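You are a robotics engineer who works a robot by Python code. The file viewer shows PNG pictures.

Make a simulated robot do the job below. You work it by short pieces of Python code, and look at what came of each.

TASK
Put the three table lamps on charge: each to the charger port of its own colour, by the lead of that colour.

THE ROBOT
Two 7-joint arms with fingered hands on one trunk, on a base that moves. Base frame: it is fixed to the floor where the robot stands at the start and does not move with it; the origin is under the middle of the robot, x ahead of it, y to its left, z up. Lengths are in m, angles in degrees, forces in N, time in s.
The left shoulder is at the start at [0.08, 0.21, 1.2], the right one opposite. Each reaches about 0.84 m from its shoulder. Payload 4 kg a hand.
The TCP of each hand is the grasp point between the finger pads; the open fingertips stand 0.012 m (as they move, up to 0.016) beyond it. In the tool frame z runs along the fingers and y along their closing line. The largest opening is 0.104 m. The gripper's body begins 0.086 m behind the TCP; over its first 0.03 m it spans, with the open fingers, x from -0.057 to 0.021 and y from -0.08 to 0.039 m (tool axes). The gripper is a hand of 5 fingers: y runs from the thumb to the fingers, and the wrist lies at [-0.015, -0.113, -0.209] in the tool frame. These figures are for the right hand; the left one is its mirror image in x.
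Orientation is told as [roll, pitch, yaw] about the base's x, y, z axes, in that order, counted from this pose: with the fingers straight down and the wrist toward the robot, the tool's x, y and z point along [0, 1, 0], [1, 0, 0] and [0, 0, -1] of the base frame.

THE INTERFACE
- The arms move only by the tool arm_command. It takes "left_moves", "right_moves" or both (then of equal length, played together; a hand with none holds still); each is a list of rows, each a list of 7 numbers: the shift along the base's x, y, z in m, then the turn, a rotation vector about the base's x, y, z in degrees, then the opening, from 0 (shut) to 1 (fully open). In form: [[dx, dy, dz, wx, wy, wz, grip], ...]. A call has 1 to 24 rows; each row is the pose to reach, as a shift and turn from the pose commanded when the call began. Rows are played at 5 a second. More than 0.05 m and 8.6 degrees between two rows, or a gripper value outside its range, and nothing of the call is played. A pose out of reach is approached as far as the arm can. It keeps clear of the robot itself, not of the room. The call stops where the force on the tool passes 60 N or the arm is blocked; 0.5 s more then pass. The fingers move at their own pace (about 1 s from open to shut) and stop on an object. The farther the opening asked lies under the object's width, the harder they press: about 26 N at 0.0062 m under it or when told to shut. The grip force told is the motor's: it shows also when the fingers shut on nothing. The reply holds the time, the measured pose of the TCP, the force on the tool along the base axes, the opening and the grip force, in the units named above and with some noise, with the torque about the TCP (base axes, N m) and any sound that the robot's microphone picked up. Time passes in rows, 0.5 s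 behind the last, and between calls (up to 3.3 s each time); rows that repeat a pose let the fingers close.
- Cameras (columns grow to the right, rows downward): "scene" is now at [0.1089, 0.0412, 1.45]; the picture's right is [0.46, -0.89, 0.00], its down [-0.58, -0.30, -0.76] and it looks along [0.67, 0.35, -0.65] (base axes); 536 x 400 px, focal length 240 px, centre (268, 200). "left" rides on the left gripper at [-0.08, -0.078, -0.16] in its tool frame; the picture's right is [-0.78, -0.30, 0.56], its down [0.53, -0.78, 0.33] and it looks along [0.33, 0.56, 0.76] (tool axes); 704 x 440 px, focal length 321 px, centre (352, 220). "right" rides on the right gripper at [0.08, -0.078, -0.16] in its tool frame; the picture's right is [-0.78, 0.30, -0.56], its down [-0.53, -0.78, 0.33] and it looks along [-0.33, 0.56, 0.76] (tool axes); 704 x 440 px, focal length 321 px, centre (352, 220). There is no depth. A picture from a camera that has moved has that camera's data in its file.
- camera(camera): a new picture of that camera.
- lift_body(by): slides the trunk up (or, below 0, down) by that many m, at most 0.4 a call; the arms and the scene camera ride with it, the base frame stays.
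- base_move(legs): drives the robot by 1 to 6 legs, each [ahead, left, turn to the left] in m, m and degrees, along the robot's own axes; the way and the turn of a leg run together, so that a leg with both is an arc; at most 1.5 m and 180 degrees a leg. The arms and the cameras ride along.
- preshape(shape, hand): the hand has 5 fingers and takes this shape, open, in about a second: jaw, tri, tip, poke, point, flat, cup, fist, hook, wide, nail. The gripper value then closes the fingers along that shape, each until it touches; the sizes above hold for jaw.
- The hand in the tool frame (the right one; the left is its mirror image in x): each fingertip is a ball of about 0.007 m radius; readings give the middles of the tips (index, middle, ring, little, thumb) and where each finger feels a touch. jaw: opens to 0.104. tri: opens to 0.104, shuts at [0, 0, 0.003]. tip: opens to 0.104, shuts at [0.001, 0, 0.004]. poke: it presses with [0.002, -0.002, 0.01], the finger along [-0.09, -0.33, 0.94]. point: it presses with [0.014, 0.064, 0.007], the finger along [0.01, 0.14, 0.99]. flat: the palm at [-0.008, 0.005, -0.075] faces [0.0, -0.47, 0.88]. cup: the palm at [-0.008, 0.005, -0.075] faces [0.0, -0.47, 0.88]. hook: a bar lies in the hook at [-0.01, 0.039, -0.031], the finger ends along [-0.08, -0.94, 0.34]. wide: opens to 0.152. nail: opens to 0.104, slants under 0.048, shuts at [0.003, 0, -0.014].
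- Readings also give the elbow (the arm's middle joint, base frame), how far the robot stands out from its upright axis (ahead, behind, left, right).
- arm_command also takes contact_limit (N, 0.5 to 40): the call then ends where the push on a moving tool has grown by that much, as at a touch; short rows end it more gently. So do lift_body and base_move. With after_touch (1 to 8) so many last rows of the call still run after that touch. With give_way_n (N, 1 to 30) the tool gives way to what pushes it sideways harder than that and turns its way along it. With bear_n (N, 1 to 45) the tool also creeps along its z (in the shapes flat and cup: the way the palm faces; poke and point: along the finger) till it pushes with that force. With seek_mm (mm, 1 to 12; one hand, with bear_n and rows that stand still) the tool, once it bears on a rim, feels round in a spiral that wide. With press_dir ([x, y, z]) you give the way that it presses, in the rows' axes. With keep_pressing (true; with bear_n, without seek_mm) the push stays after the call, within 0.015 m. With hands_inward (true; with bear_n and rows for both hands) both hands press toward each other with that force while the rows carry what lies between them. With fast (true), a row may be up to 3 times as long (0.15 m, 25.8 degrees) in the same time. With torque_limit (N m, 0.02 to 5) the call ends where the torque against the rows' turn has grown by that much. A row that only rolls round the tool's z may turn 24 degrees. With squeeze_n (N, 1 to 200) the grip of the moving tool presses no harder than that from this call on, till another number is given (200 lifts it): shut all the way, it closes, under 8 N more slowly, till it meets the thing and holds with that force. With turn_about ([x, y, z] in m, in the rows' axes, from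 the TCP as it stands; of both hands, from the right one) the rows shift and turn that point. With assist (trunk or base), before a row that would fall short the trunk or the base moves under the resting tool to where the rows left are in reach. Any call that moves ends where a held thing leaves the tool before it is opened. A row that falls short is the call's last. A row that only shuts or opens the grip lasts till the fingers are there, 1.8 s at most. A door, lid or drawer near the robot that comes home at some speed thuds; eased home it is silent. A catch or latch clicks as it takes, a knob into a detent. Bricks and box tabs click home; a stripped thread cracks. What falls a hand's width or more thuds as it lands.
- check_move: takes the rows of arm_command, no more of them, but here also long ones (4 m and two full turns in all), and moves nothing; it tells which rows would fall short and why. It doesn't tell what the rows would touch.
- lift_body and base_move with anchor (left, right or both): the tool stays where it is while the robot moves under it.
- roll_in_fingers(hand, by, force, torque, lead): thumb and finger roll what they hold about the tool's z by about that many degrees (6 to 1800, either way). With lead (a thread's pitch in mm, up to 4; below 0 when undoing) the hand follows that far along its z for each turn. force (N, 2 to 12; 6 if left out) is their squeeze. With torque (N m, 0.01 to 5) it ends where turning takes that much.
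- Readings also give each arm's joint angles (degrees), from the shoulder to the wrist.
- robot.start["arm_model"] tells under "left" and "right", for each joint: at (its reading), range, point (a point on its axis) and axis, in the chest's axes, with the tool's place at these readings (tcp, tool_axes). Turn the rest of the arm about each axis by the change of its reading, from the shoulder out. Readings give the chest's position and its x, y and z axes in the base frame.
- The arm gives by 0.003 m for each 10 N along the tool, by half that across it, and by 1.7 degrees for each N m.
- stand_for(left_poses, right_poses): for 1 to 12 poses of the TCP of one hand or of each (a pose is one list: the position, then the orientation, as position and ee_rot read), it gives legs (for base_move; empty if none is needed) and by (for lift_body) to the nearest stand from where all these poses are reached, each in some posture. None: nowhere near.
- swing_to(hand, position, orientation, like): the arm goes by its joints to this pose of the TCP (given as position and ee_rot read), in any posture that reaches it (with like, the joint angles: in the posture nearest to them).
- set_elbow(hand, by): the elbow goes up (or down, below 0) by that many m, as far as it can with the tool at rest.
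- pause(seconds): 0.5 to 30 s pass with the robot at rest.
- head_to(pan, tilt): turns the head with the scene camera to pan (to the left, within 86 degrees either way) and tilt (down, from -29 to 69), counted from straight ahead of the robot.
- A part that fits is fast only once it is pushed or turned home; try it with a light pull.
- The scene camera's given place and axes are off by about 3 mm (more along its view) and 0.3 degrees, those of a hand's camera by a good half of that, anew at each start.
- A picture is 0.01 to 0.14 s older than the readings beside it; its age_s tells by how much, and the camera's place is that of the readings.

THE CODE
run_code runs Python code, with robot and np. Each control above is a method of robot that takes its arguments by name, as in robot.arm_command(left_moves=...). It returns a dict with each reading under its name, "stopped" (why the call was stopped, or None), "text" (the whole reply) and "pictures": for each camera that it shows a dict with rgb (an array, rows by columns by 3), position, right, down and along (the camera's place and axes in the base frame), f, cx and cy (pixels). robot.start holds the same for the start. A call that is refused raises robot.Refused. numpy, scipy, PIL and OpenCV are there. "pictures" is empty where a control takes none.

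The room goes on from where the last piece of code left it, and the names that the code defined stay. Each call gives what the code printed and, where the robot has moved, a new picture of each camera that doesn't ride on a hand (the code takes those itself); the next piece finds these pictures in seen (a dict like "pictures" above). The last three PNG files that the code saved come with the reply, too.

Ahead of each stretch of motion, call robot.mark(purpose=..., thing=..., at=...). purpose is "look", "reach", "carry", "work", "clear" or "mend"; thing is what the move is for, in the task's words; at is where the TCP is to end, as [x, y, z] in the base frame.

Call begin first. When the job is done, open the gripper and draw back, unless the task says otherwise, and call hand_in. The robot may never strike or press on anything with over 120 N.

Request:
begin()

```text
The code runs in /workdir/runs/start0.
clock: 0.0
left_position: [0.4865, 0.3629, 1.08]
left_ee_rot: [-0.1, 0.0, 0.1]
left_force: [-0.3, -0.4, 0.0]
left_torque: [-0.01, 0.03, -0.03]
left_width: 0.1037
left_grip_force: 0.0
left_shape: jaw
left_fingertips: [[-0.0063, 0.0577, 0.0028], [0.0114, 0.0586, 0.0043], [0.0279, 0.0598, 0.001], [0.0429, 0.0576, -0.0195], [-0.0005, -0.0592, 0.0025]]
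left_joint angles: [44.7, 56.2, -18.4, 102.0, 36.4, -115.4, -1.4]
left_elbow: [0.2447, 0.3852, 1.0167]
right_position: [0.5132, -0.0428, 1.1152]
right_ee_rot: [-0.2, 0.1, 0.0]
right_force: [0.1, 0.5, -0.7]
right_torque: [0.0, -0.01, 0.01]
right_width: 0.1035
right_grip_force: 0.0
right_shape: jaw
right_fingertips: [[0.0058, 0.0572, 0.0033], [-0.0108, 0.0589, 0.0043], [-0.0277, 0.0593, -0.0009], [-0.0431, 0.0578, -0.0192], [0.0006, -0.0583, 0.0019]]
right_joint angles: [-41.4, 64.6, 20.5, 96.0, -38.1, -115.4, -3.7]
right_elbow: [0.272, -0.0318, 1.0551]
trunk travel left (down, up): [-0.575, 0.265]
robot x, y, heading: [-0.004, -0.0003, -0.1]
stands out: [0.589, 0.27, 0.451, 0.299]
chest position: [0.0038, 0.0009, 1.1993]
chest axes: [[1.0, 0.0, -0.0027], [0.0, 1.0, -0.0014], [0.0027, 0.0014, 1.0]]
head pan, tilt: [27.6, 40.6]
at 0 s; pictures: scene
```

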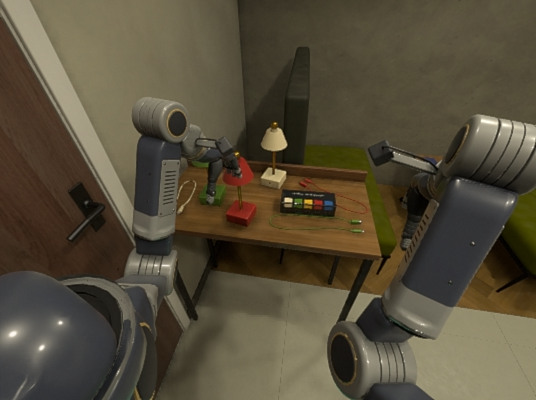

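```python
from PIL import Image
import numpy as np, json
print({k:v for k,v in robot.start.items() if k not in('pictures','text')})
def save(p,name,scale=1,box=None):
    im=Image.fromarray(p['rgb'])
    if box: im=im.crop(box)
    im=im.resize((int(im.width*scale),int(im.height*scale)),Image.LANCZOS)
    im.save(name)
P={}
for c in ['scene','left','right']:
    r=robot.camera(camera=c); P[c]=r['pictures'][c]
    print({k:v for k,v in P[c].items() if k!='rgb'})
save(P['scene'],'s.png',5,(160,110,400,270))
save(P['left'],'l.png',1.5)
save(P['right'],'r.png',1.5)
```

```text
{'stopped': None, 'clock': 0.0, 'left_position': [0.4865, 0.3629, 1.08], 'left_ee_rot': [-0.1, 0.0, 0.1], 'left_force': [-0.3, -0.4, 0.0], 'left_torque': [-0.01, 0.03, -0.03], 'left_width': 0.1037, 'left_grip_force': 0.0, 'left_shape': 'jaw', 'left_fingertips': [[-0.0063, 0.0577, 0.0028], [0.0114, 0.0586, 0.0043], [0.0279, 0.0598, 0.001], [0.0429, 0.0576, -0.0195], [-0.0005, -0.0592, 0.0025]], 'left_joint angles': [44.7, 56.2, -18.4, 102.0, 36.4, -115.4, -1.4], 'left_elbow': [0.2447, 0.3852, 1.0167], 'right_position': [0.5132, -0.0428, 1.1152], 'right_ee_rot': [-0.2, 0.1, 0.0], 'right_force': [0.1, 0.5, -0.7], 'right_torque': [0.0, -0.01, 0.01], 'right_width': 0.1035, 'right_grip_force': 0.0, 'right_shape': 'jaw', 'right_fingertips': [[0.0058, 0.0572, 0.0033], [-0.0108, 0.0589, 0.0043], [-0.0277, 0.0593, -0.0009], [-0.0431, 0.0578, -0.0192], [0.0006, -0.0583, 0.0019]], 'right_joint angles': [-41.4, 64.6, 20.5, 96.0, -38.1, -115.4, -3.7], 'right_elbow': [0.272, -0.0318, 1.0551], 'trunk travel left (down, up)': [-0.575, 0.265], 'robot x, y, heading': [-0.004, -0.0003, -0.1], 'stands out': [0.589, 0.27, 0.451, 0.299], 'chest position': [0.0038, 0.0009, 1.1993], 'chest axes': [[1.0, 0.0, -0.0027], [0.0, 1.0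, -0.0014], [0.0027, 0.0014, 1.0]], 'head pan, tilt': [27.6, 40.6], 'arm_model': {'left': {'at': [44.71, 56.22, -18.43, 101.96, 36.44, -115.42, -1.4], 'range': [[-107.0, 107.0], [-66.0, 124.0], [-147.0, 147.0], [2.0, 147.0], [-164.0, 164.0], [-115.0, 115.0], [-172.0, 172.0]], 'point': [[0.0766, 0.2083, 0.0706], [0.0768, 0.2084, 0.0006], [0.1301, 0.261, -0.0492], [0.2425, 0.3811, -0.1813], [0.2726, 0.371, -0.0885], [0.3664, 0.3753, 0.0926], [0.4087, 0.3754, 0.0368]], 'axis': [[-0.0027, -0.0014, 1.0], [0.7035, -0.7107, 0.0009], [-0.5921, -0.5855, 0.5537], [0.5432, -0.7975, -0.2625], [-0.4596, -0.0208, -0.8879], [0.0196, -0.9997, 0.0133], [-0.6047, -0.0013, 0.7965]], 'slides': [False, False, False, False, False, False, False], 'tcp': [0.4806, 0.3606, -0.1162], 'tool_axes': [[-0.0001, 1.0, 0.0015], [1.0, 0.0001, 0.0036], [0.0036, 0.0015, -1.0]]}, 'right': {'at': [-41.44, 64.56, 20.47, 95.99, -38.14, -115.45, -3.67], 'range': [[-107.0, 107.0], [-66.0, 124.0], [-147.0, 147.0], [2.0, 147.0], [-164.0, 164.0], [-115.0, 115.0], [-172.0, 172.0]], 'point': [[0.0766, -0.2117, 0.07], [0.0768, -0.2116, 0.0], [0.1378, -0.1578, -0.0384], [0.2696, -0.0323, -0.145], [0.2989, -0.0499, -0.0531], [0.3922, -0.062, 0.1279], [0.4346, -0.0619, 0.0722]], 'axis': [[0.0027, 0.0014, -1.0], [0.6618, -0.7497, 0.0007], [0.6781, 0.5982, -0.427], [0.5082, -0.8014, -0.3156], [0.4573, -0.0594, 0.8873], [-0.051, -0.9979, -0.0405], [0.6051, 0.0014, -0.7961]], 'slides': [False, False, False, False, False, False, False], 'tcp': [0.5066, -0.0466, -0.0808], 'tool_axes': [[0.0, 1.0, 0.0018], [1.0, 0.0, 0.0042], [0.0042, 0.0018, -1.0]]}}}
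{'position': array([0.1089, 0.0412, 1.45  ]), 'right': array([ 0.4627, -0.8865,  0.    ]), 'down': array([-0.5787, -0.302 , -0.7576]), 'along': array([ 0.6716,  0.3506, -0.6527]), 'f': 240.1, 'cx': 268.0, 'cy': 200.0, 'age_s': 0.048}
{'position': array([0.4089, 0.2844, 1.2398]), 'right': array([-0.2959, -0.777 , -0.5555]), 'down': array([-0.777 ,  0.5342, -0.3333]), 'along': array([ 0.5557,  0.333 , -0.7618]), 'f': 321.1, 'cx': 352.0, 'cy': 220.0, 'age_s': 0.022}
{'position': array([0.4363, 0.0366, 1.2763]), 'right': array([ 0.2978, -0.7752,  0.5572]), 'down': array([-0.7775, -0.5356, -0.3296]), 'along': array([ 0.5539, -0.3351, -0.7622]), 'f': 321.1, 'cx': 352.0, 'cy': 220.0, 'age_s': 0.024}
at 0 s; pictures: s.png, l.png, r.png
```

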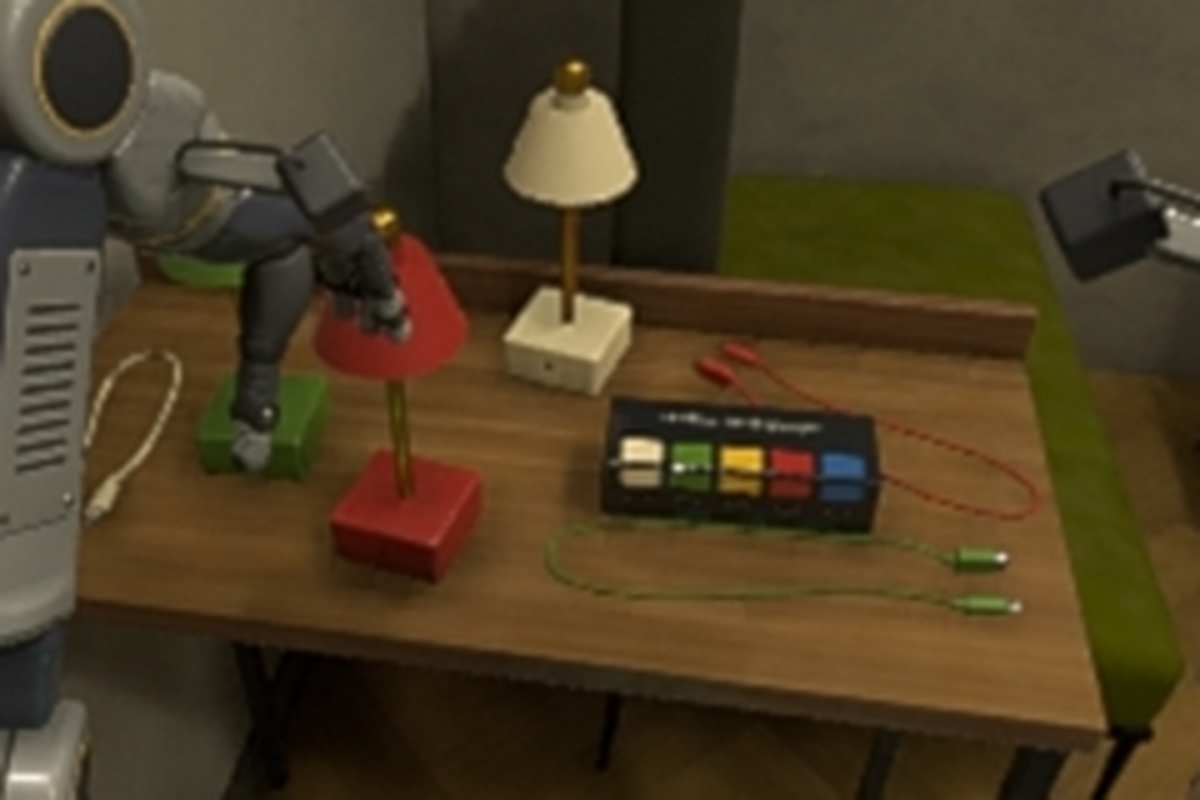

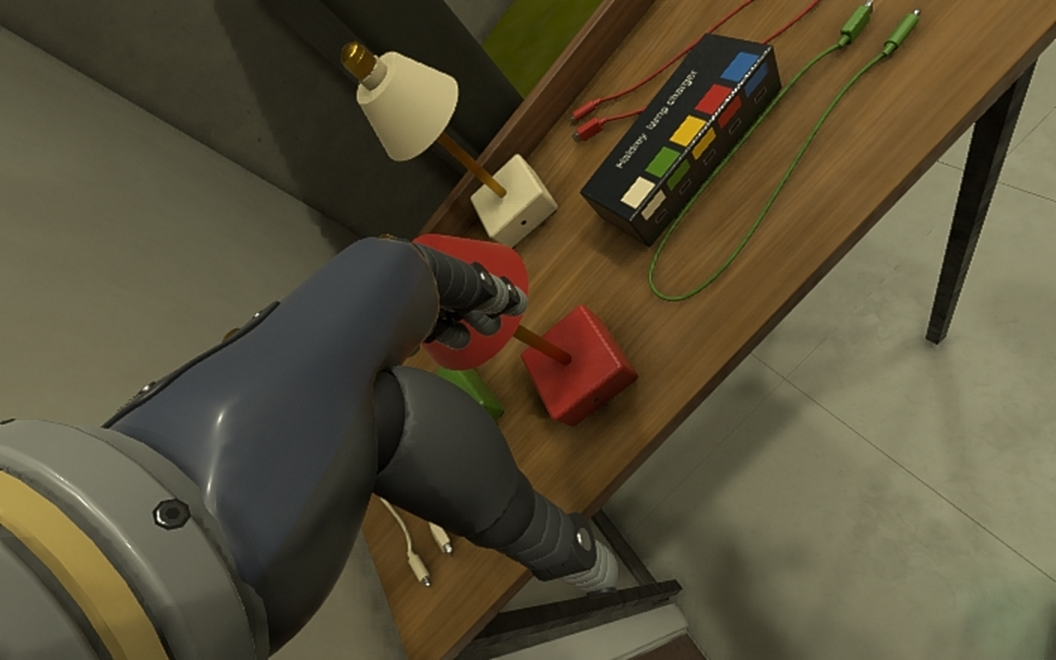

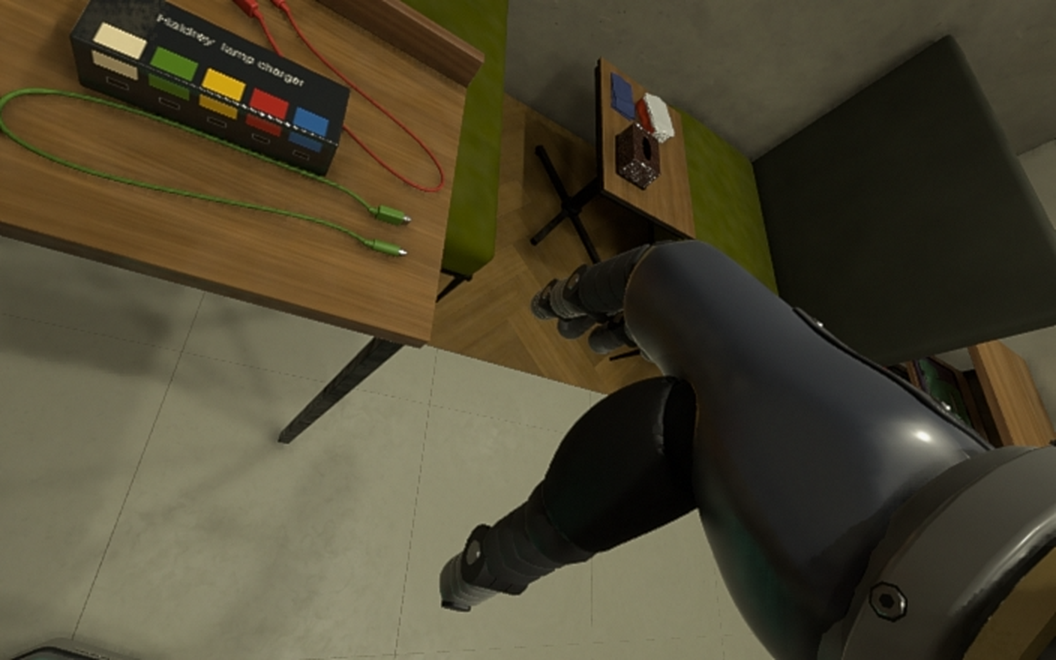

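```python
save(P['left'],'l.png',4,(300,0,640,200))
save(P['right'],'r.png',4,(0,0,330,200))
save(P['left'],'l2.png',4,(230,180,480,420))
```

```text
at 0 s; pictures: l.png, r.png, l2.png
```

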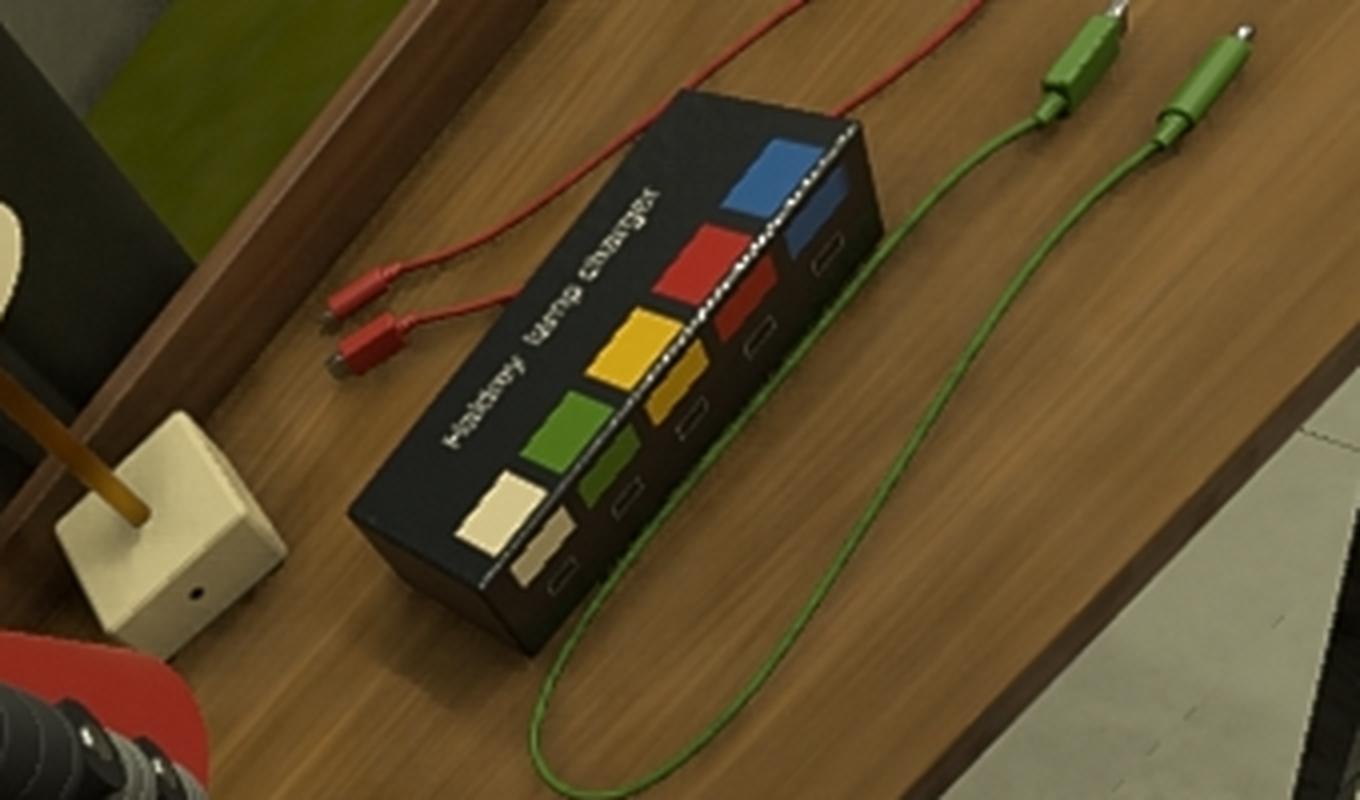

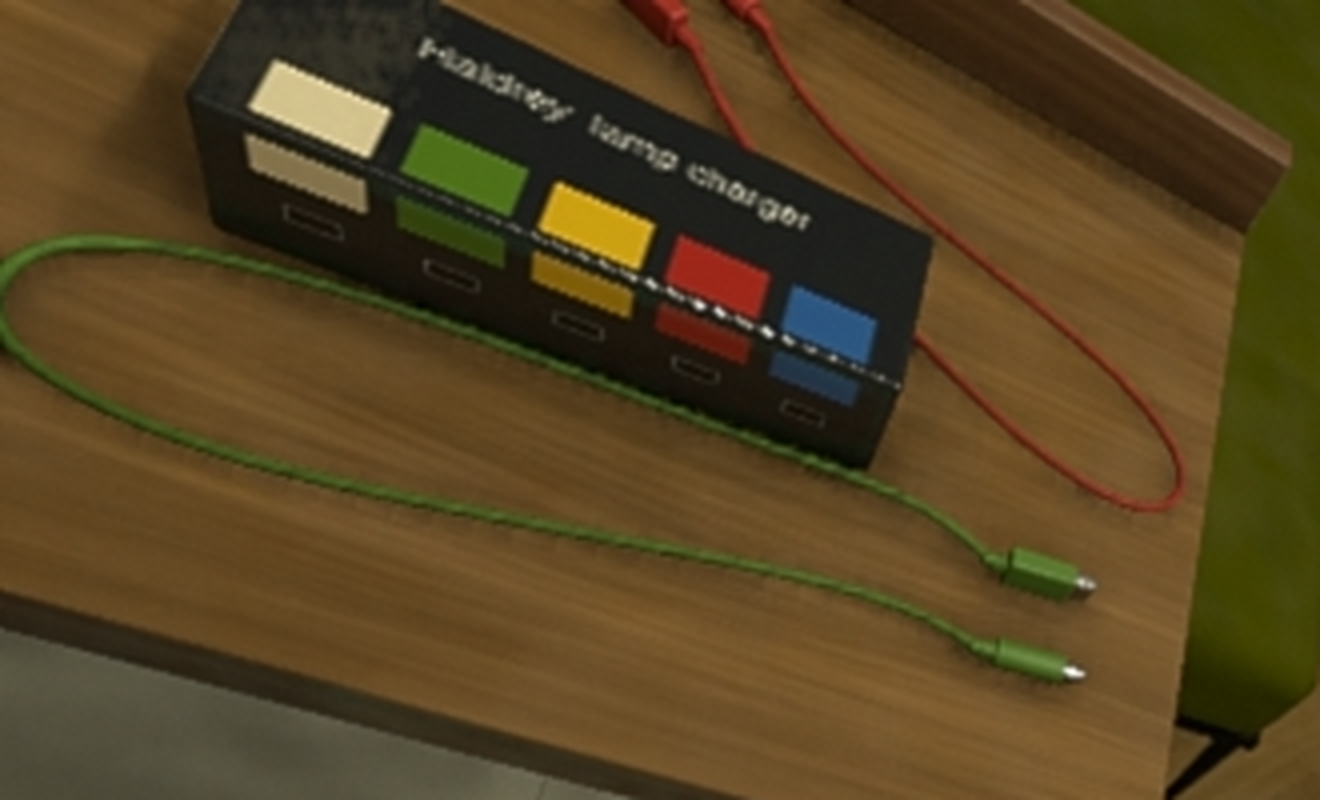

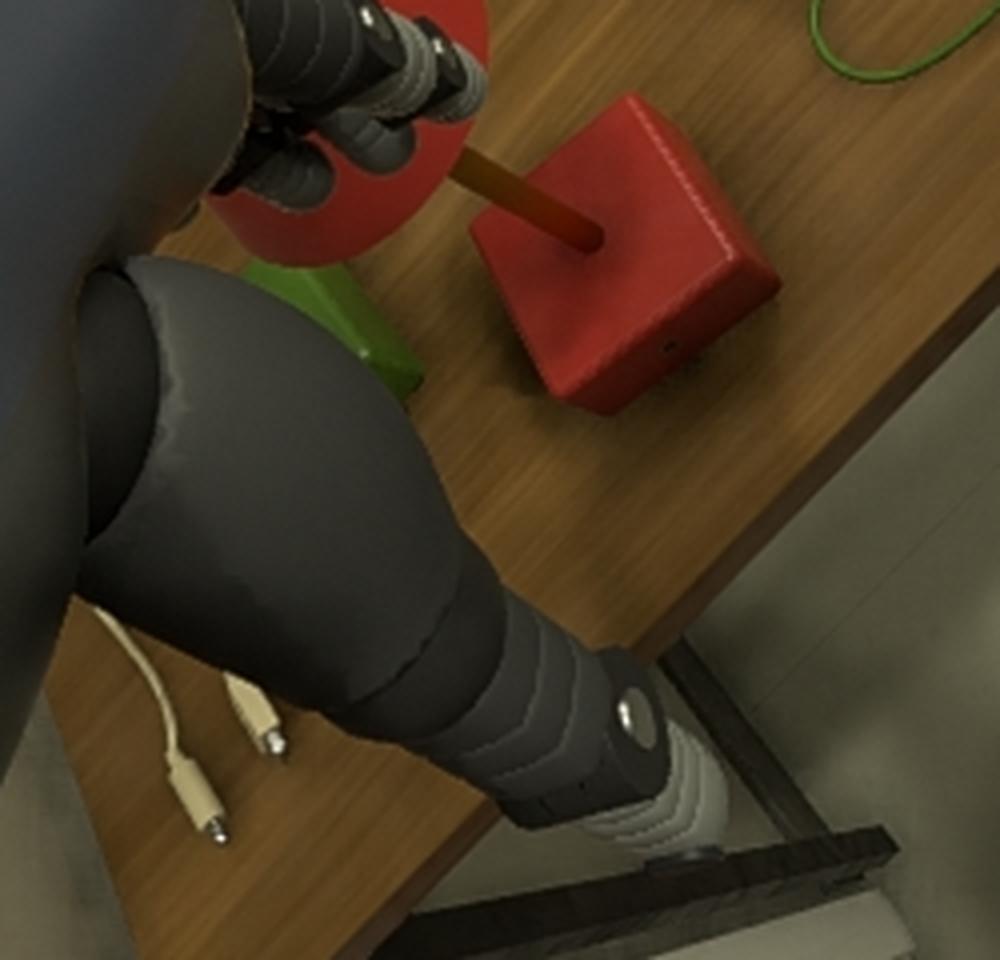

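```python
def ray(p,u,v):
    d=np.array(p['along'])+np.array(p['right'])*(u-p['cx'])/p['f']+np.array(p['down'])*(v-p['cy'])/p['f']
    return np.array(p['position']),d/np.linalg.norm(d)
def tri(obs):
    A=np.zeros((3,3));b=np.zeros(3);rs=[]
    for p,u,v in obs:
        o,d=ray(p,u,v);M=np.eye(3)-np.outer(d,d);A+=M;b+=M@o;rs.append((o,M))
    x=np.linalg.solve(A,b)
    return x.round(4),[round(float(np.linalg.norm(M@(x-o))),4) for o,M in rs]
def onz(p,u,v,z):
    o,d=ray(p,u,v);return (o+d*(z-o[2])/d[2]).round(4)
def proj(p,x):
    d=np.array(x)-np.array(p['position']);z=d@np.array(p['along'])
    return np.array([p['cx']+p['f']*(d@np.array(p['right']))/z,p['cy']+p['f']*(d@np.array(p['down']))/z])
L=lambda x,y:(P['left'],300+x/4,y/4)
R=lambda x,y:(P['right'],x/4,y/4)
S=lambda x,y:(P['scene'],160+x/5,110+y/5)
L2=lambda x,y:(P['left'],230+x/4,180+y/4)
print('port w',tri([L(562,576),R(313,222)]))
print('port g',tri([L(627,498),R(451,274)]))
print('port y',tri([L(692,419),R(578,324)]))
print('port r',tri([L(760,337),R(695,369)]))
print('port b',tri([L(828,255),R(802,413)]))
print('ch top FL',tri([L(484,587),R(190,97)]))
print('ch top FR',tri([L(856,120),R(900,386)]))
print('ch top BR',tri([L(683,90),R(932,238)]))
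print('ch bot FL',tri([L(532,655),R(213,225)]))
print('ch bot FR',tri([L(884,235),R(868,467)]))
print('g barrel tip',tri([L(1248,30),R(1083,674),S(1020,607)]))
print('g barrel rear',tri([L(1172,118),R(995,652)]))
print('g usb rear',tri([L(1058,98),R(1007,565)]))
print('g usb front',tri([L(1112,20),R(1078,580)]))
print('w lamp sock',tri([L(196,593),S(548,367)]))
print('w lamp stem',tri([L(140,517),S(568,320)]))
print('r lamp stem',tri([L2(594,240),S(405,495)]))
print('r usb',tri([L(372,345),S(715,372)]))
print('r barrel',tri([L(358,293),S(740,353)]))
print('w top', tri([(P['left'],355/1.5,55/1.5),S(572,72)]))
```

```text
port w (array([0.7207, 0.2807, 0.8425]), [0.0007, 0.0007])
port g (array([0.7334, 0.247 , 0.8425]), [0.0004, 0.0004])
port y (array([0.7469, 0.2134, 0.8412]), [0.0004, 0.0004])
port r (array([0.7594, 0.1793, 0.8414]), [0.0003, 0.0003])
port b (array([0.7723, 0.1454, 0.8403]), [0.0006, 0.0006])
ch top FL (array([0.7113, 0.3043, 0.8753]), [0.0005, 0.0005])
ch top FR (array([0.7854, 0.1209, 0.8713]), [0.0009, 0.0009])
ch top BR (array([0.856 , 0.1475, 0.871 ]), [0.0001, 0.0001])
ch bot FL (array([0.7118, 0.3055, 0.8237]), [0.0013, 0.0013])
ch bot FR (array([0.7855, 0.1205, 0.8176]), [0.0003, 0.0003])
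g barrel tip (array([0.7633, 0.0067, 0.8176]), [0.0008, 0.0018, 0.0026])
g barrel rear (array([0.7469, 0.0417, 0.8196]), [0.0019, 0.0019])
g usb rear (array([0.7821, 0.057 , 0.8236]), [0.0007, 0.0007])
g usb front (array([0.7938, 0.0308, 0.8272]), [0.0002, 0.0002])
w lamp sock (array([0.8412, 0.4153, 0.8359]), [0.0008, 0.0008])
w lamp stem (array([0.8842, 0.4185, 0.8563]), [0.0001, 0.0001])
r lamp stem (array([0.6346, 0.4264, 0.8517]), [0.0007, 0.0007])
r usb (array([0.9138, 0.2911, 0.824 ]), [0.0004, 0.0004])
r barrel (array([0.9552, 0.2832, 0.82  ]), [0.0005, 0.0005])
w top (array([0.8742, 0.4139, 1.0837]), [0.0005, 0.0005])
at 0 s; pictures: none, as the robot has not moved
```

```python
import cv2
from PIL import ImageDraw
def ortho(p,z,x0,x1,y0,y1,res=0.001,grid=0.05,name=None):
    xs=np.arange(x1,x0,-res);ys=np.arange(y1,y0,-res)
    X,Y=np.meshgrid(xs,ys,indexing='ij')
    D=np.stack([X,Y,np.full_like(X,z)],-1)-np.array(p['position'])
    zz=D@np.array(p['along']);zz[zz<1e-3]=1e-3
    u=p['cx']+p['f']*(D@np.array(p['right']))/zz;v=p['cy']+p['f']*(D@np.array(p['down']))/zz
    im=Image.fromarray(cv2.remap(np.ascontiguousarray(p['rgb']),(u-0.5).astype('f4'),(v-0.5).astype('f4'),cv2.INTER_CUBIC))
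    if grid:
        d=ImageDraw.Draw(im,'RGBA')
        for x in np.arange(np.ceil(x0/grid)*grid,x1,grid):
            r=(x1-x)/res;d.line([(0,r),(im.width,r)],fill=(255,255,255,60));d.text((2,r),'%.3f'%x,fill=(255,255,0,255))
        for y in np.arange(np.ceil(y0/grid)*grid,y1,grid):
            c=(y1-y)/res;d.line([(c,0),(c,im.height)],fill=(255,255,255,60));d.text((c+2,2),'%.3f'%y,fill=(255,255,0,255))
    if name: im.save(name)
    return im
ortho(P['scene'],0.818,0.35,1.15,-0.15,0.95,name='s.png')
ortho(P['left'],0.818,0.35,1.15,-0.15,0.95,name='l.png')
ortho(P['right'],0.818,0.35,1.15,-0.15,0.95,name='r.png')
```

```text
at 0 s; pictures: s.png, l.png, r.png
```

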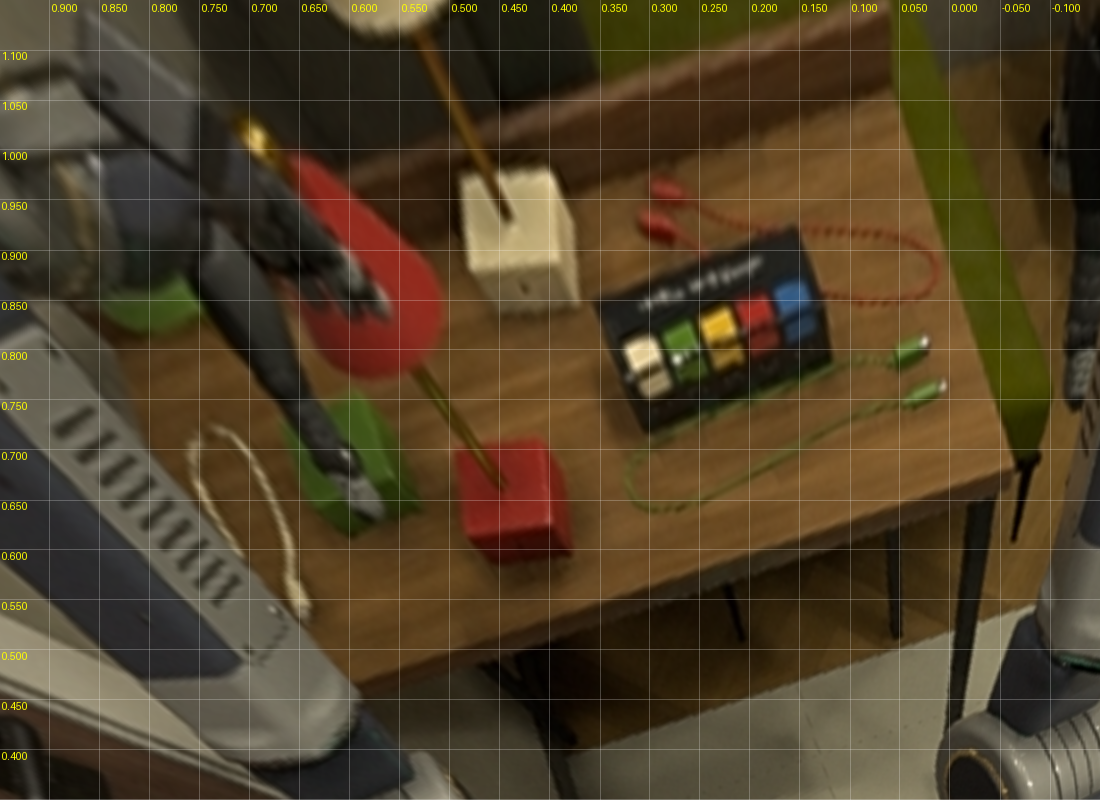

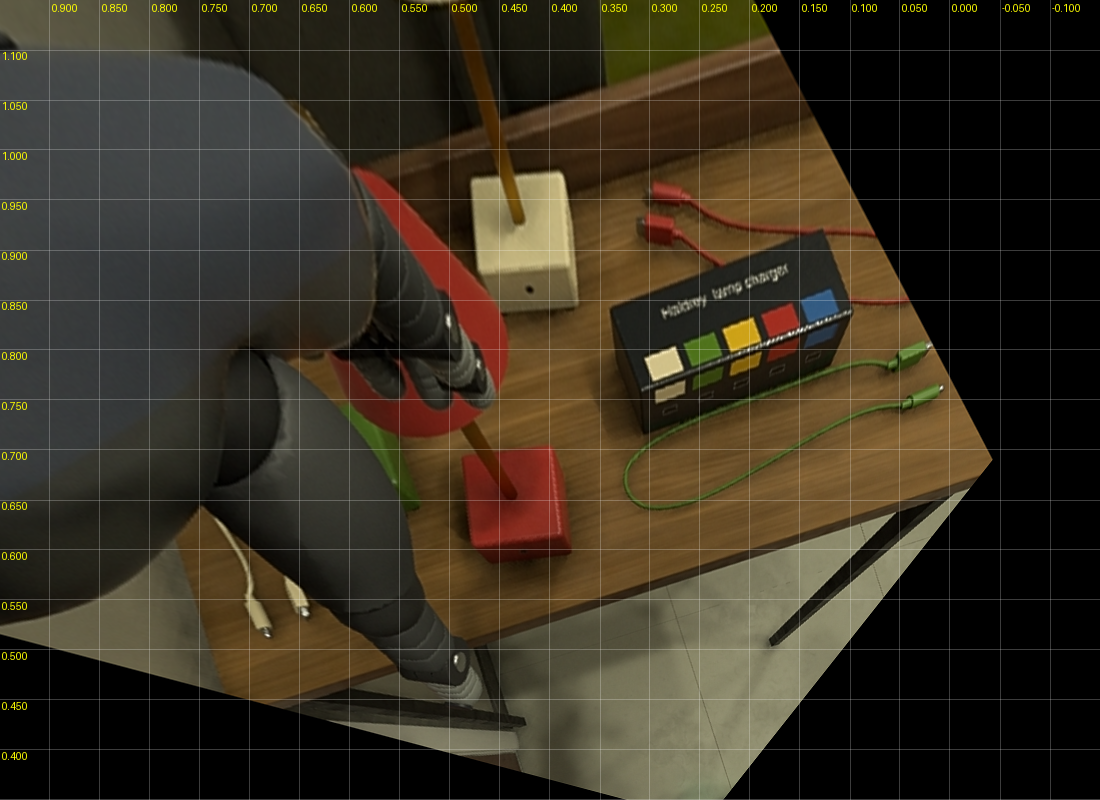

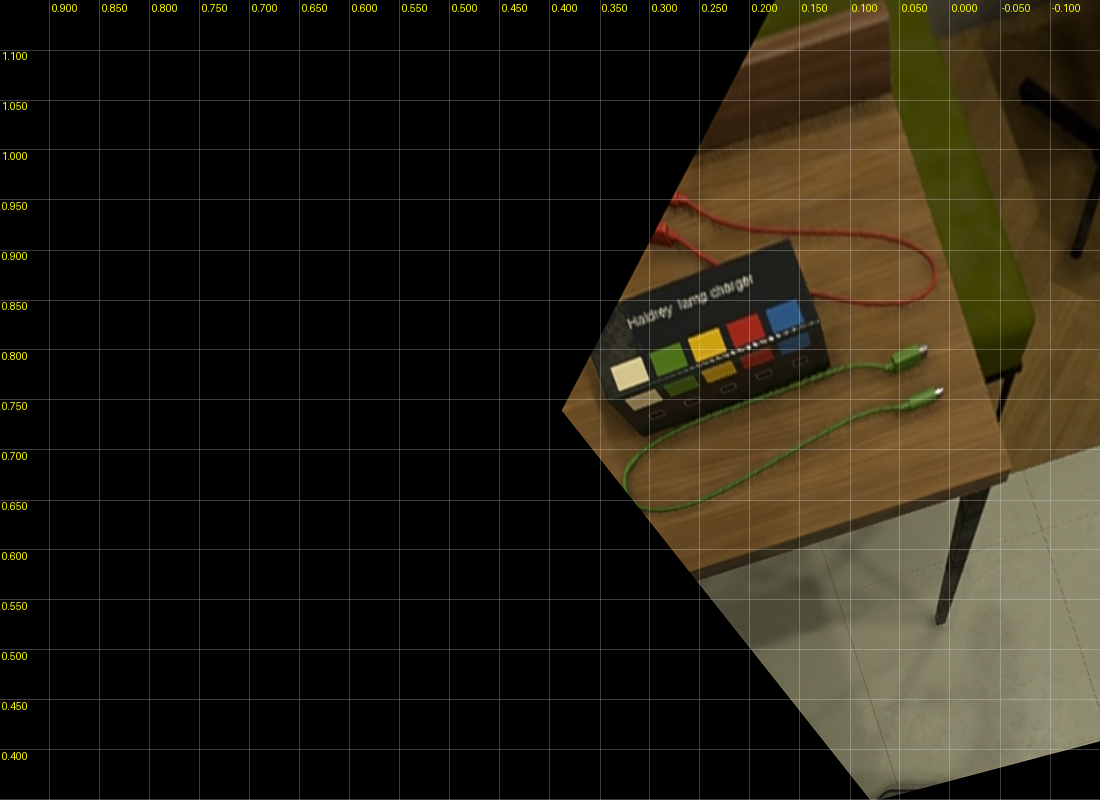

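```python
robot.mark(purpose='reach',thing='green lead',at=[0.79,0.043,0.83])
r=robot.preshape(shape='nail',hand='right')
print(r['text'])
def cam(c):
    return robot.camera(camera=c)['pictures'][c]
p=cam('right');save(p,'r.png',1.5)
s=cam('scene');save(s,'s.png',2.5)
for uv in [(165,365),(183,335),(200,300),(193,320),(237,160),(243,100)]:
    print(uv,onz(s,*uv,0))
```

```text
clock: 0.9
left_position: [0.4866, 0.3627, 1.0801]
left_ee_rot: [-0.1, 0.1, 0.1]
left_force: [0.2, 0.0, 0.3]
left_torque: [-0.01, 0.0, -0.02]
left_width: 0.1037
left_grip_force: 0.1
left_shape: jaw
left_fingertips: [[-0.0063, 0.0577, 0.0028], [0.0114, 0.0586, 0.0043], [0.0279, 0.0598, 0.001], [0.0429, 0.0576, -0.0195], [-0.0005, -0.0592, 0.0025]]
left_joint angles: [44.7, 56.3, -18.4, 101.9, 36.5, -115.5, -1.4]
left_elbow: [0.2464, 0.3806, 1.0169]
right_position: [0.5134, -0.0429, 1.1151]
right_ee_rot: [-0.2, 0.1, 0.0]
right_force: [0.0, -0.7, 0.4]
right_torque: [-0.02, -0.02, 0.0]
right_width: 0.0984
right_grip_force: 0.0
right_shape: nail
right_fingertips: [[0.0003, 0.0584, 0.0017], [-0.0094, -0.0038, -0.0423], [-0.0248, -0.007, -0.0529], [-0.0367, -0.0093, -0.055], [0.0006, -0.0583, 0.0019]]
right_joint angles: [-41.4, 64.6, 20.4, 95.9, -38.2, -115.5, -3.7]
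right_elbow: [0.2724, -0.0319, 1.0527]
trunk travel left (down, up): [-0.575, 0.265]
robot x, y, heading: [-0.004, -0.0003, -0.1]
stands out: [0.58, 0.27, 0.451, 0.3]
chest position: [0.0038, 0.0009, 1.1993]
chest axes: [[1.0, 0.0, -0.0026], [0.0, 1.0, -0.0014], [0.0026, 0.0014, 1.0]]
head pan, tilt: [27.6, 40.6]
(165, 365) [0.2022 0.6879 0.    ]
(183, 335) [0.3542 0.706  0.    ]
(200, 300) [0.5575 0.7538 0.    ]
(193, 320) [0.4434 0.7111 0.    ]
(237, 160) [2.0595 1.4605 0.    ]
(243, 100) [3.8263 2.4868 0.    ]
at 1 s; pictures: scene, r.png, s.png
```

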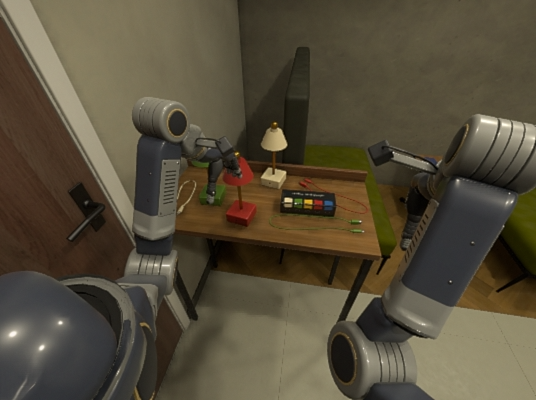

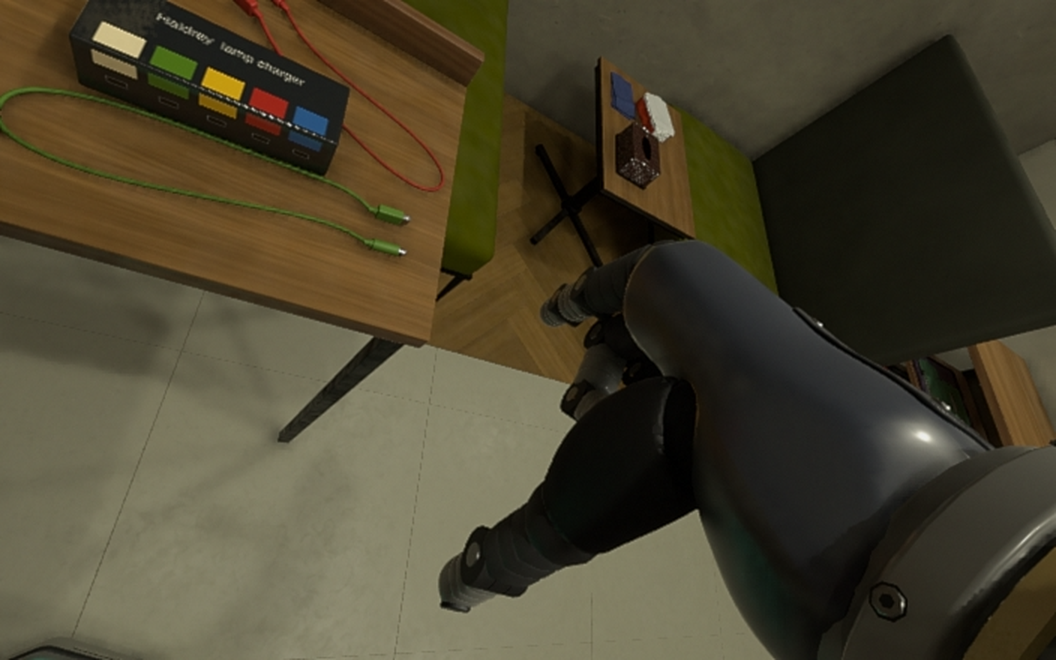

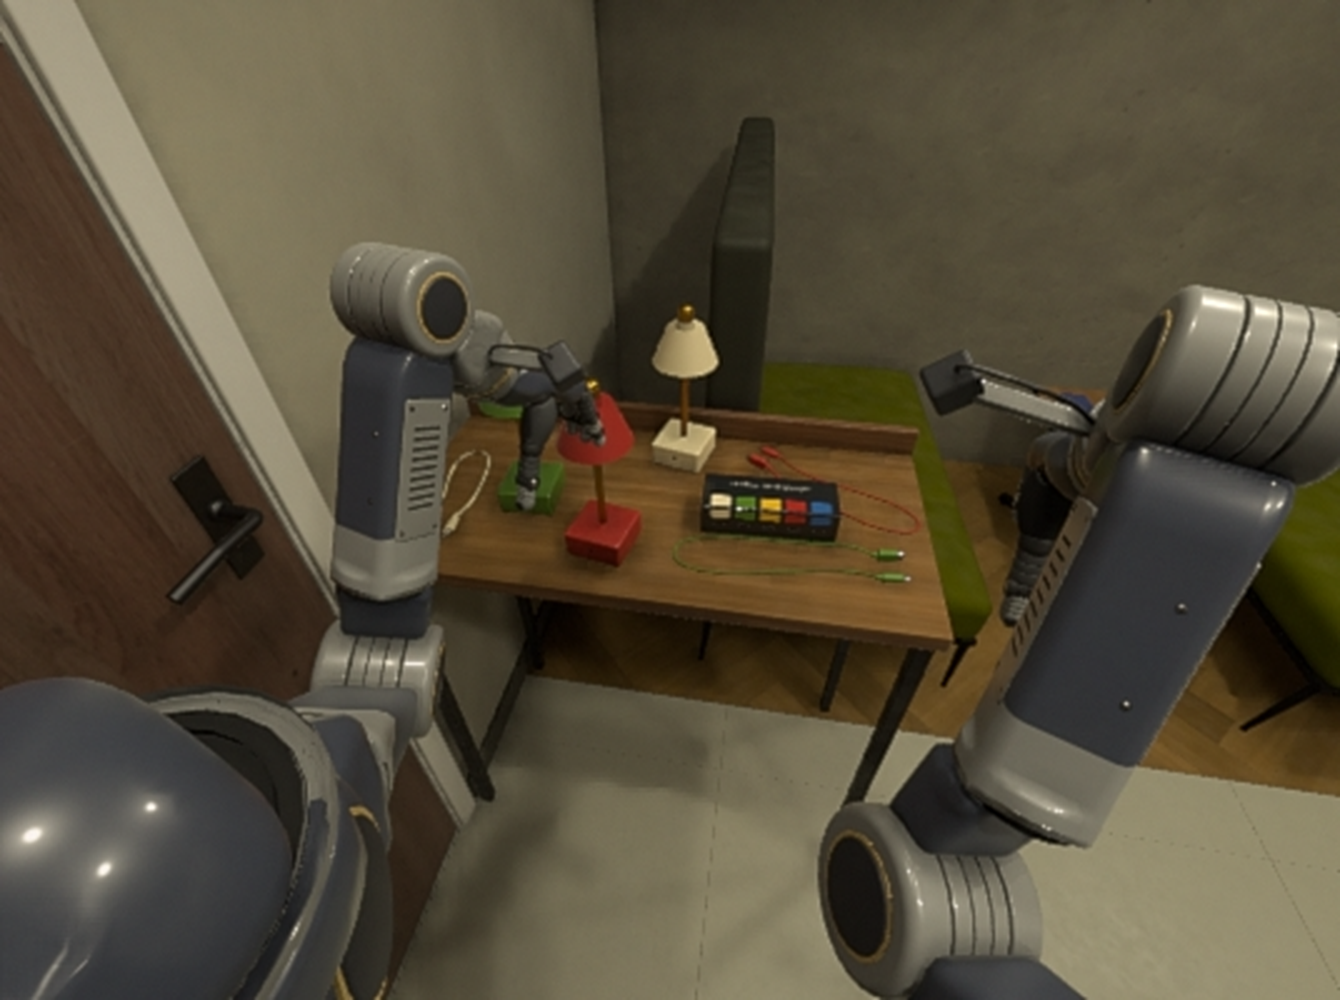

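```python
from scipy.spatial.transform import Rotation as Rot
from scipy.optimize import least_squares
R0=np.array([[0,1,0],[1,0,0],[0,0,-1.]]).T
def e2R(e): return Rot.from_euler('xyz',e,degrees=True).as_matrix()@R0
def R2e(R): return Rot.from_matrix(R@R0.T).as_euler('xyz',degrees=True)
def rv(v): return Rot.from_rotvec(np.radians(v)).as_matrix()
AM=robot.start['arm_model']
def fk(h,q):
    m=AM[h];Rr=np.eye(3);t=np.zeros(3);pts=[]
    for i in range(7):
        a=np.array(m['axis'][i]);a/=np.linalg.norm(a);p=np.array(m['point'][i])
        pts.append(Rr@p+t)
        Ri=rv(a*(q[i]-m['at'][i]));ti=p-Ri@p
        t=Rr@ti+t;Rr=Rr@Ri
    return Rr@np.array(m['tcp'])+t,Rr@np.array(m['tool_axes']).T,pts
# table frame
TA=17.5;TO=np.array([0.682,-0.063,0]);TR=rv([0,0,TA])
def T2B(u,v,z=0): return TO+TR@np.array([u,v,z])
def B2T(p): return (TR.T@(np.array(p)-TO)).round(4)
def ik(h,pos,R,stand,q0=None,n=12):
    # stand: x,y,heading,chest z
    Rc=rv([0,0,stand[2]]);c=np.array([stand[0],stand[1],stand[3]])
    pc=Rc.T@(np.array(pos)-c);Rcc=Rc.T@R
    rg=np.array(AM[h]['range']);sols=[]
    rs=np.random.RandomState(0)
    for k in range(n):
        s=np.clip(q0 if (q0 is not None and k==0) else rg.mean(1)+rs.uniform(-.35,.35,7)*(rg[:,1]-rg[:,0]),rg[:,0]+1,rg[:,1]-1)
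        def f(q):
            p,Rq,_=fk(h,q);return np.r_[(p-pc)*100,Rot.from_matrix(Rq@Rcc.T).as_rotvec()*20,(q-s)*1e-4]
        o=least_squares(f,s,bounds=(rg[:,0],rg[:,1]),max_nfev=60)
        if np.linalg.norm(o.fun[:6])<0.1:
            pts=fk(h,o.x)[2];sols.append((o.x.round(0),B2T(Rc@pts[3]+c).round(2)))
    return sols
def handR(h,theta,tilt,roll=0,pinky=True):
    # plug points along base yaw theta; hand leans back from it by tilt
    d=rv([0,0,theta])@np.array([1.,0,0]);z=np.array([0,0,-1.])
    sgn=(-1 if h=='right' else 1)*(1 if pinky else -1)
    x=sgn*d;y=np.cross(z,x);R=np.stack([x,y,z],1)
    return rv(d*roll)@rv(np.cross(z,d)*tilt)@R
for name,stand in [('A',(*T2B(-0.36,0.27)[:2],17.5,1.33))]:
    for nm,h,pos,R in [('pick g',"right",[0.79,0.043,0.825],handR('right',-66,20)),('port g','right',[0.715,0.24,0.842],handR('right',21.7,20))]:
        print(nm,R2e(R).round(0))
        for s in ik(h,pos,R,stand,n=5): print('   ',s)
        print(robot.stand_for(right_poses=[list(pos)+list(R2e(R))]))
for uv in [(186,328),(182,334),(171,362),(160,396)]:
    print(uv,B2T(onz(s0:=P['scene'],*uv,0)))
```

```text
pick g [-20.   0.  24.]
    (array([-39.,   5.,  31.,  81., -25., -49.,   4.]), array([-0.28,  0.07,  1.03]))
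    (array([103., -16., -97.,  81., 151.,  44., 169.]), array([-0.28,  0.14,  1.04]))
    (array([ 46.,   8., -64.,  81., -21., -53.,  15.]), array([-0.27,  0.02,  1.03]))
{'stopped': None, 'text': 'legs: [[0.15, 0.15, 0.0]]\nby: 0.0', 'legs': [[0.15, 0.15, 0.0]], 'by': 0.0, 'pictures': {}}
port g [-20.   0. 112.]
    (array([ -11.,   17.,   -7.,   70., -142.,   64.,   87.]), array([-0.21,  0.07,  1.04]))
    (array([  29.,   52., -104.,   70., -101.,   29.,  116.]), array([-0.08, -0.07,  1.15]))
    (array([-60.,  55., 107.,  70., 164.,  73.,  40.]), array([-0.17,  0.28,  1.16]))
    (array([ 22.,  25., -58.,  70.,  52., -54., -81.]), array([-0.18, -0.  ,  1.05]))
{'stopped': None, 'text': 'legs: [[0.225, 0.15, 0.0]]\nby: 0.0', 'legs': [[0.225, 0.15, 0.0]], 'by': 0.0, 'pictures': {}}
(186, 328) [-0.0437  0.8315  0.    ]
(182, 334) [-0.0775  0.8399  0.    ]
(171, 362) [-0.2141  0.8364  0.    ]
(160, 396) [-0.3525  0.8218  0.    ]
at 1 s; pictures: scene
```

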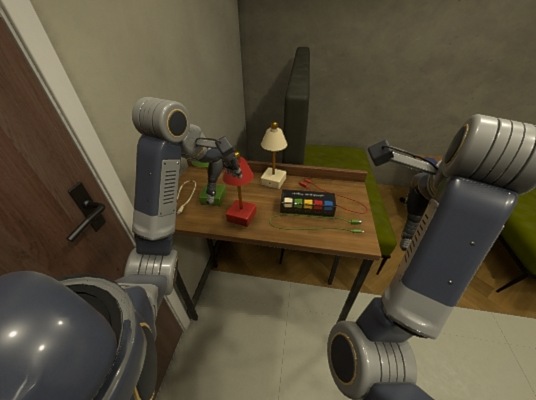

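```python
robot.mark(purpose='reach',thing='green lead',at=[0.79,0.043,0.83])
r=robot.lift_body(by=0.13)
r=robot.base_move(legs=[[0.252,0.0425,17.5]])
print(r['text'])
ST=r
P1={c:cam(c) for c in ['scene','left','right']}
save(P1['left'],'l.png',1.8);save(P1['right'],'r.png',1.8);save(P1['scene'],'s.png',2.5)
```

```text
clock: 5.6
left_position: [0.5968, 0.5753, 1.2089]
left_ee_rot: [-0.2, 0.3, 17.6]
left_force: [-0.1, 0.0, 0.3]
left_torque: [-0.02, 0.02, 0.01]
left_width: 0.1037
left_grip_force: 0.1
left_shape: jaw
left_fingertips: [[-0.0063, 0.0577, 0.0028], [0.0114, 0.0586, 0.0043], [0.0279, 0.0598, 0.001], [0.0429, 0.0576, -0.0195], [-0.0005, -0.0592, 0.0025]]
left_joint angles: [44.6, 56.5, -18.3, 101.7, 36.5, -115.6, -1.4]
left_elbow: [0.3587, 0.5193, 1.1495]
right_position: [0.7455, 0.1952, 1.2457]
right_ee_rot: [-0.2, 0.2, 17.5]
right_force: [-0.1, 0.1, -0.6]
right_torque: [-0.01, 0.0, 0.0]
right_width: 0.0983
right_grip_force: 0.0
right_shape: nail
right_fingertips: [[0.0003, 0.0584, 0.0017], [-0.0094, -0.0033, -0.0478], [-0.0256, -0.0065, -0.0564], [-0.0371, -0.0082, -0.0615], [0.0006, -0.0606, 0.0023]]
right_joint angles: [-41.4, 64.8, 20.4, 95.7, -38.2, -115.5, -3.7]
right_elbow: [0.5115, 0.1347, 1.1852]
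trunk travel left (down, up): [-0.704, 0.136]
robot x, y, heading: [0.241, 0.0815, 17.5]
stands out: [0.582, 0.27, 0.452, 0.299]
chest position: [0.2453, 0.0846, 1.3284]
chest axes: [[0.9533, 0.3021, -0.0037], [-0.3021, 0.9533, -0.0018], [0.0029, 0.0028, 1.0]]
head pan, tilt: [27.6, 40.6]
at 6 s; pictures: scene, l.png, r.png, s.png
```

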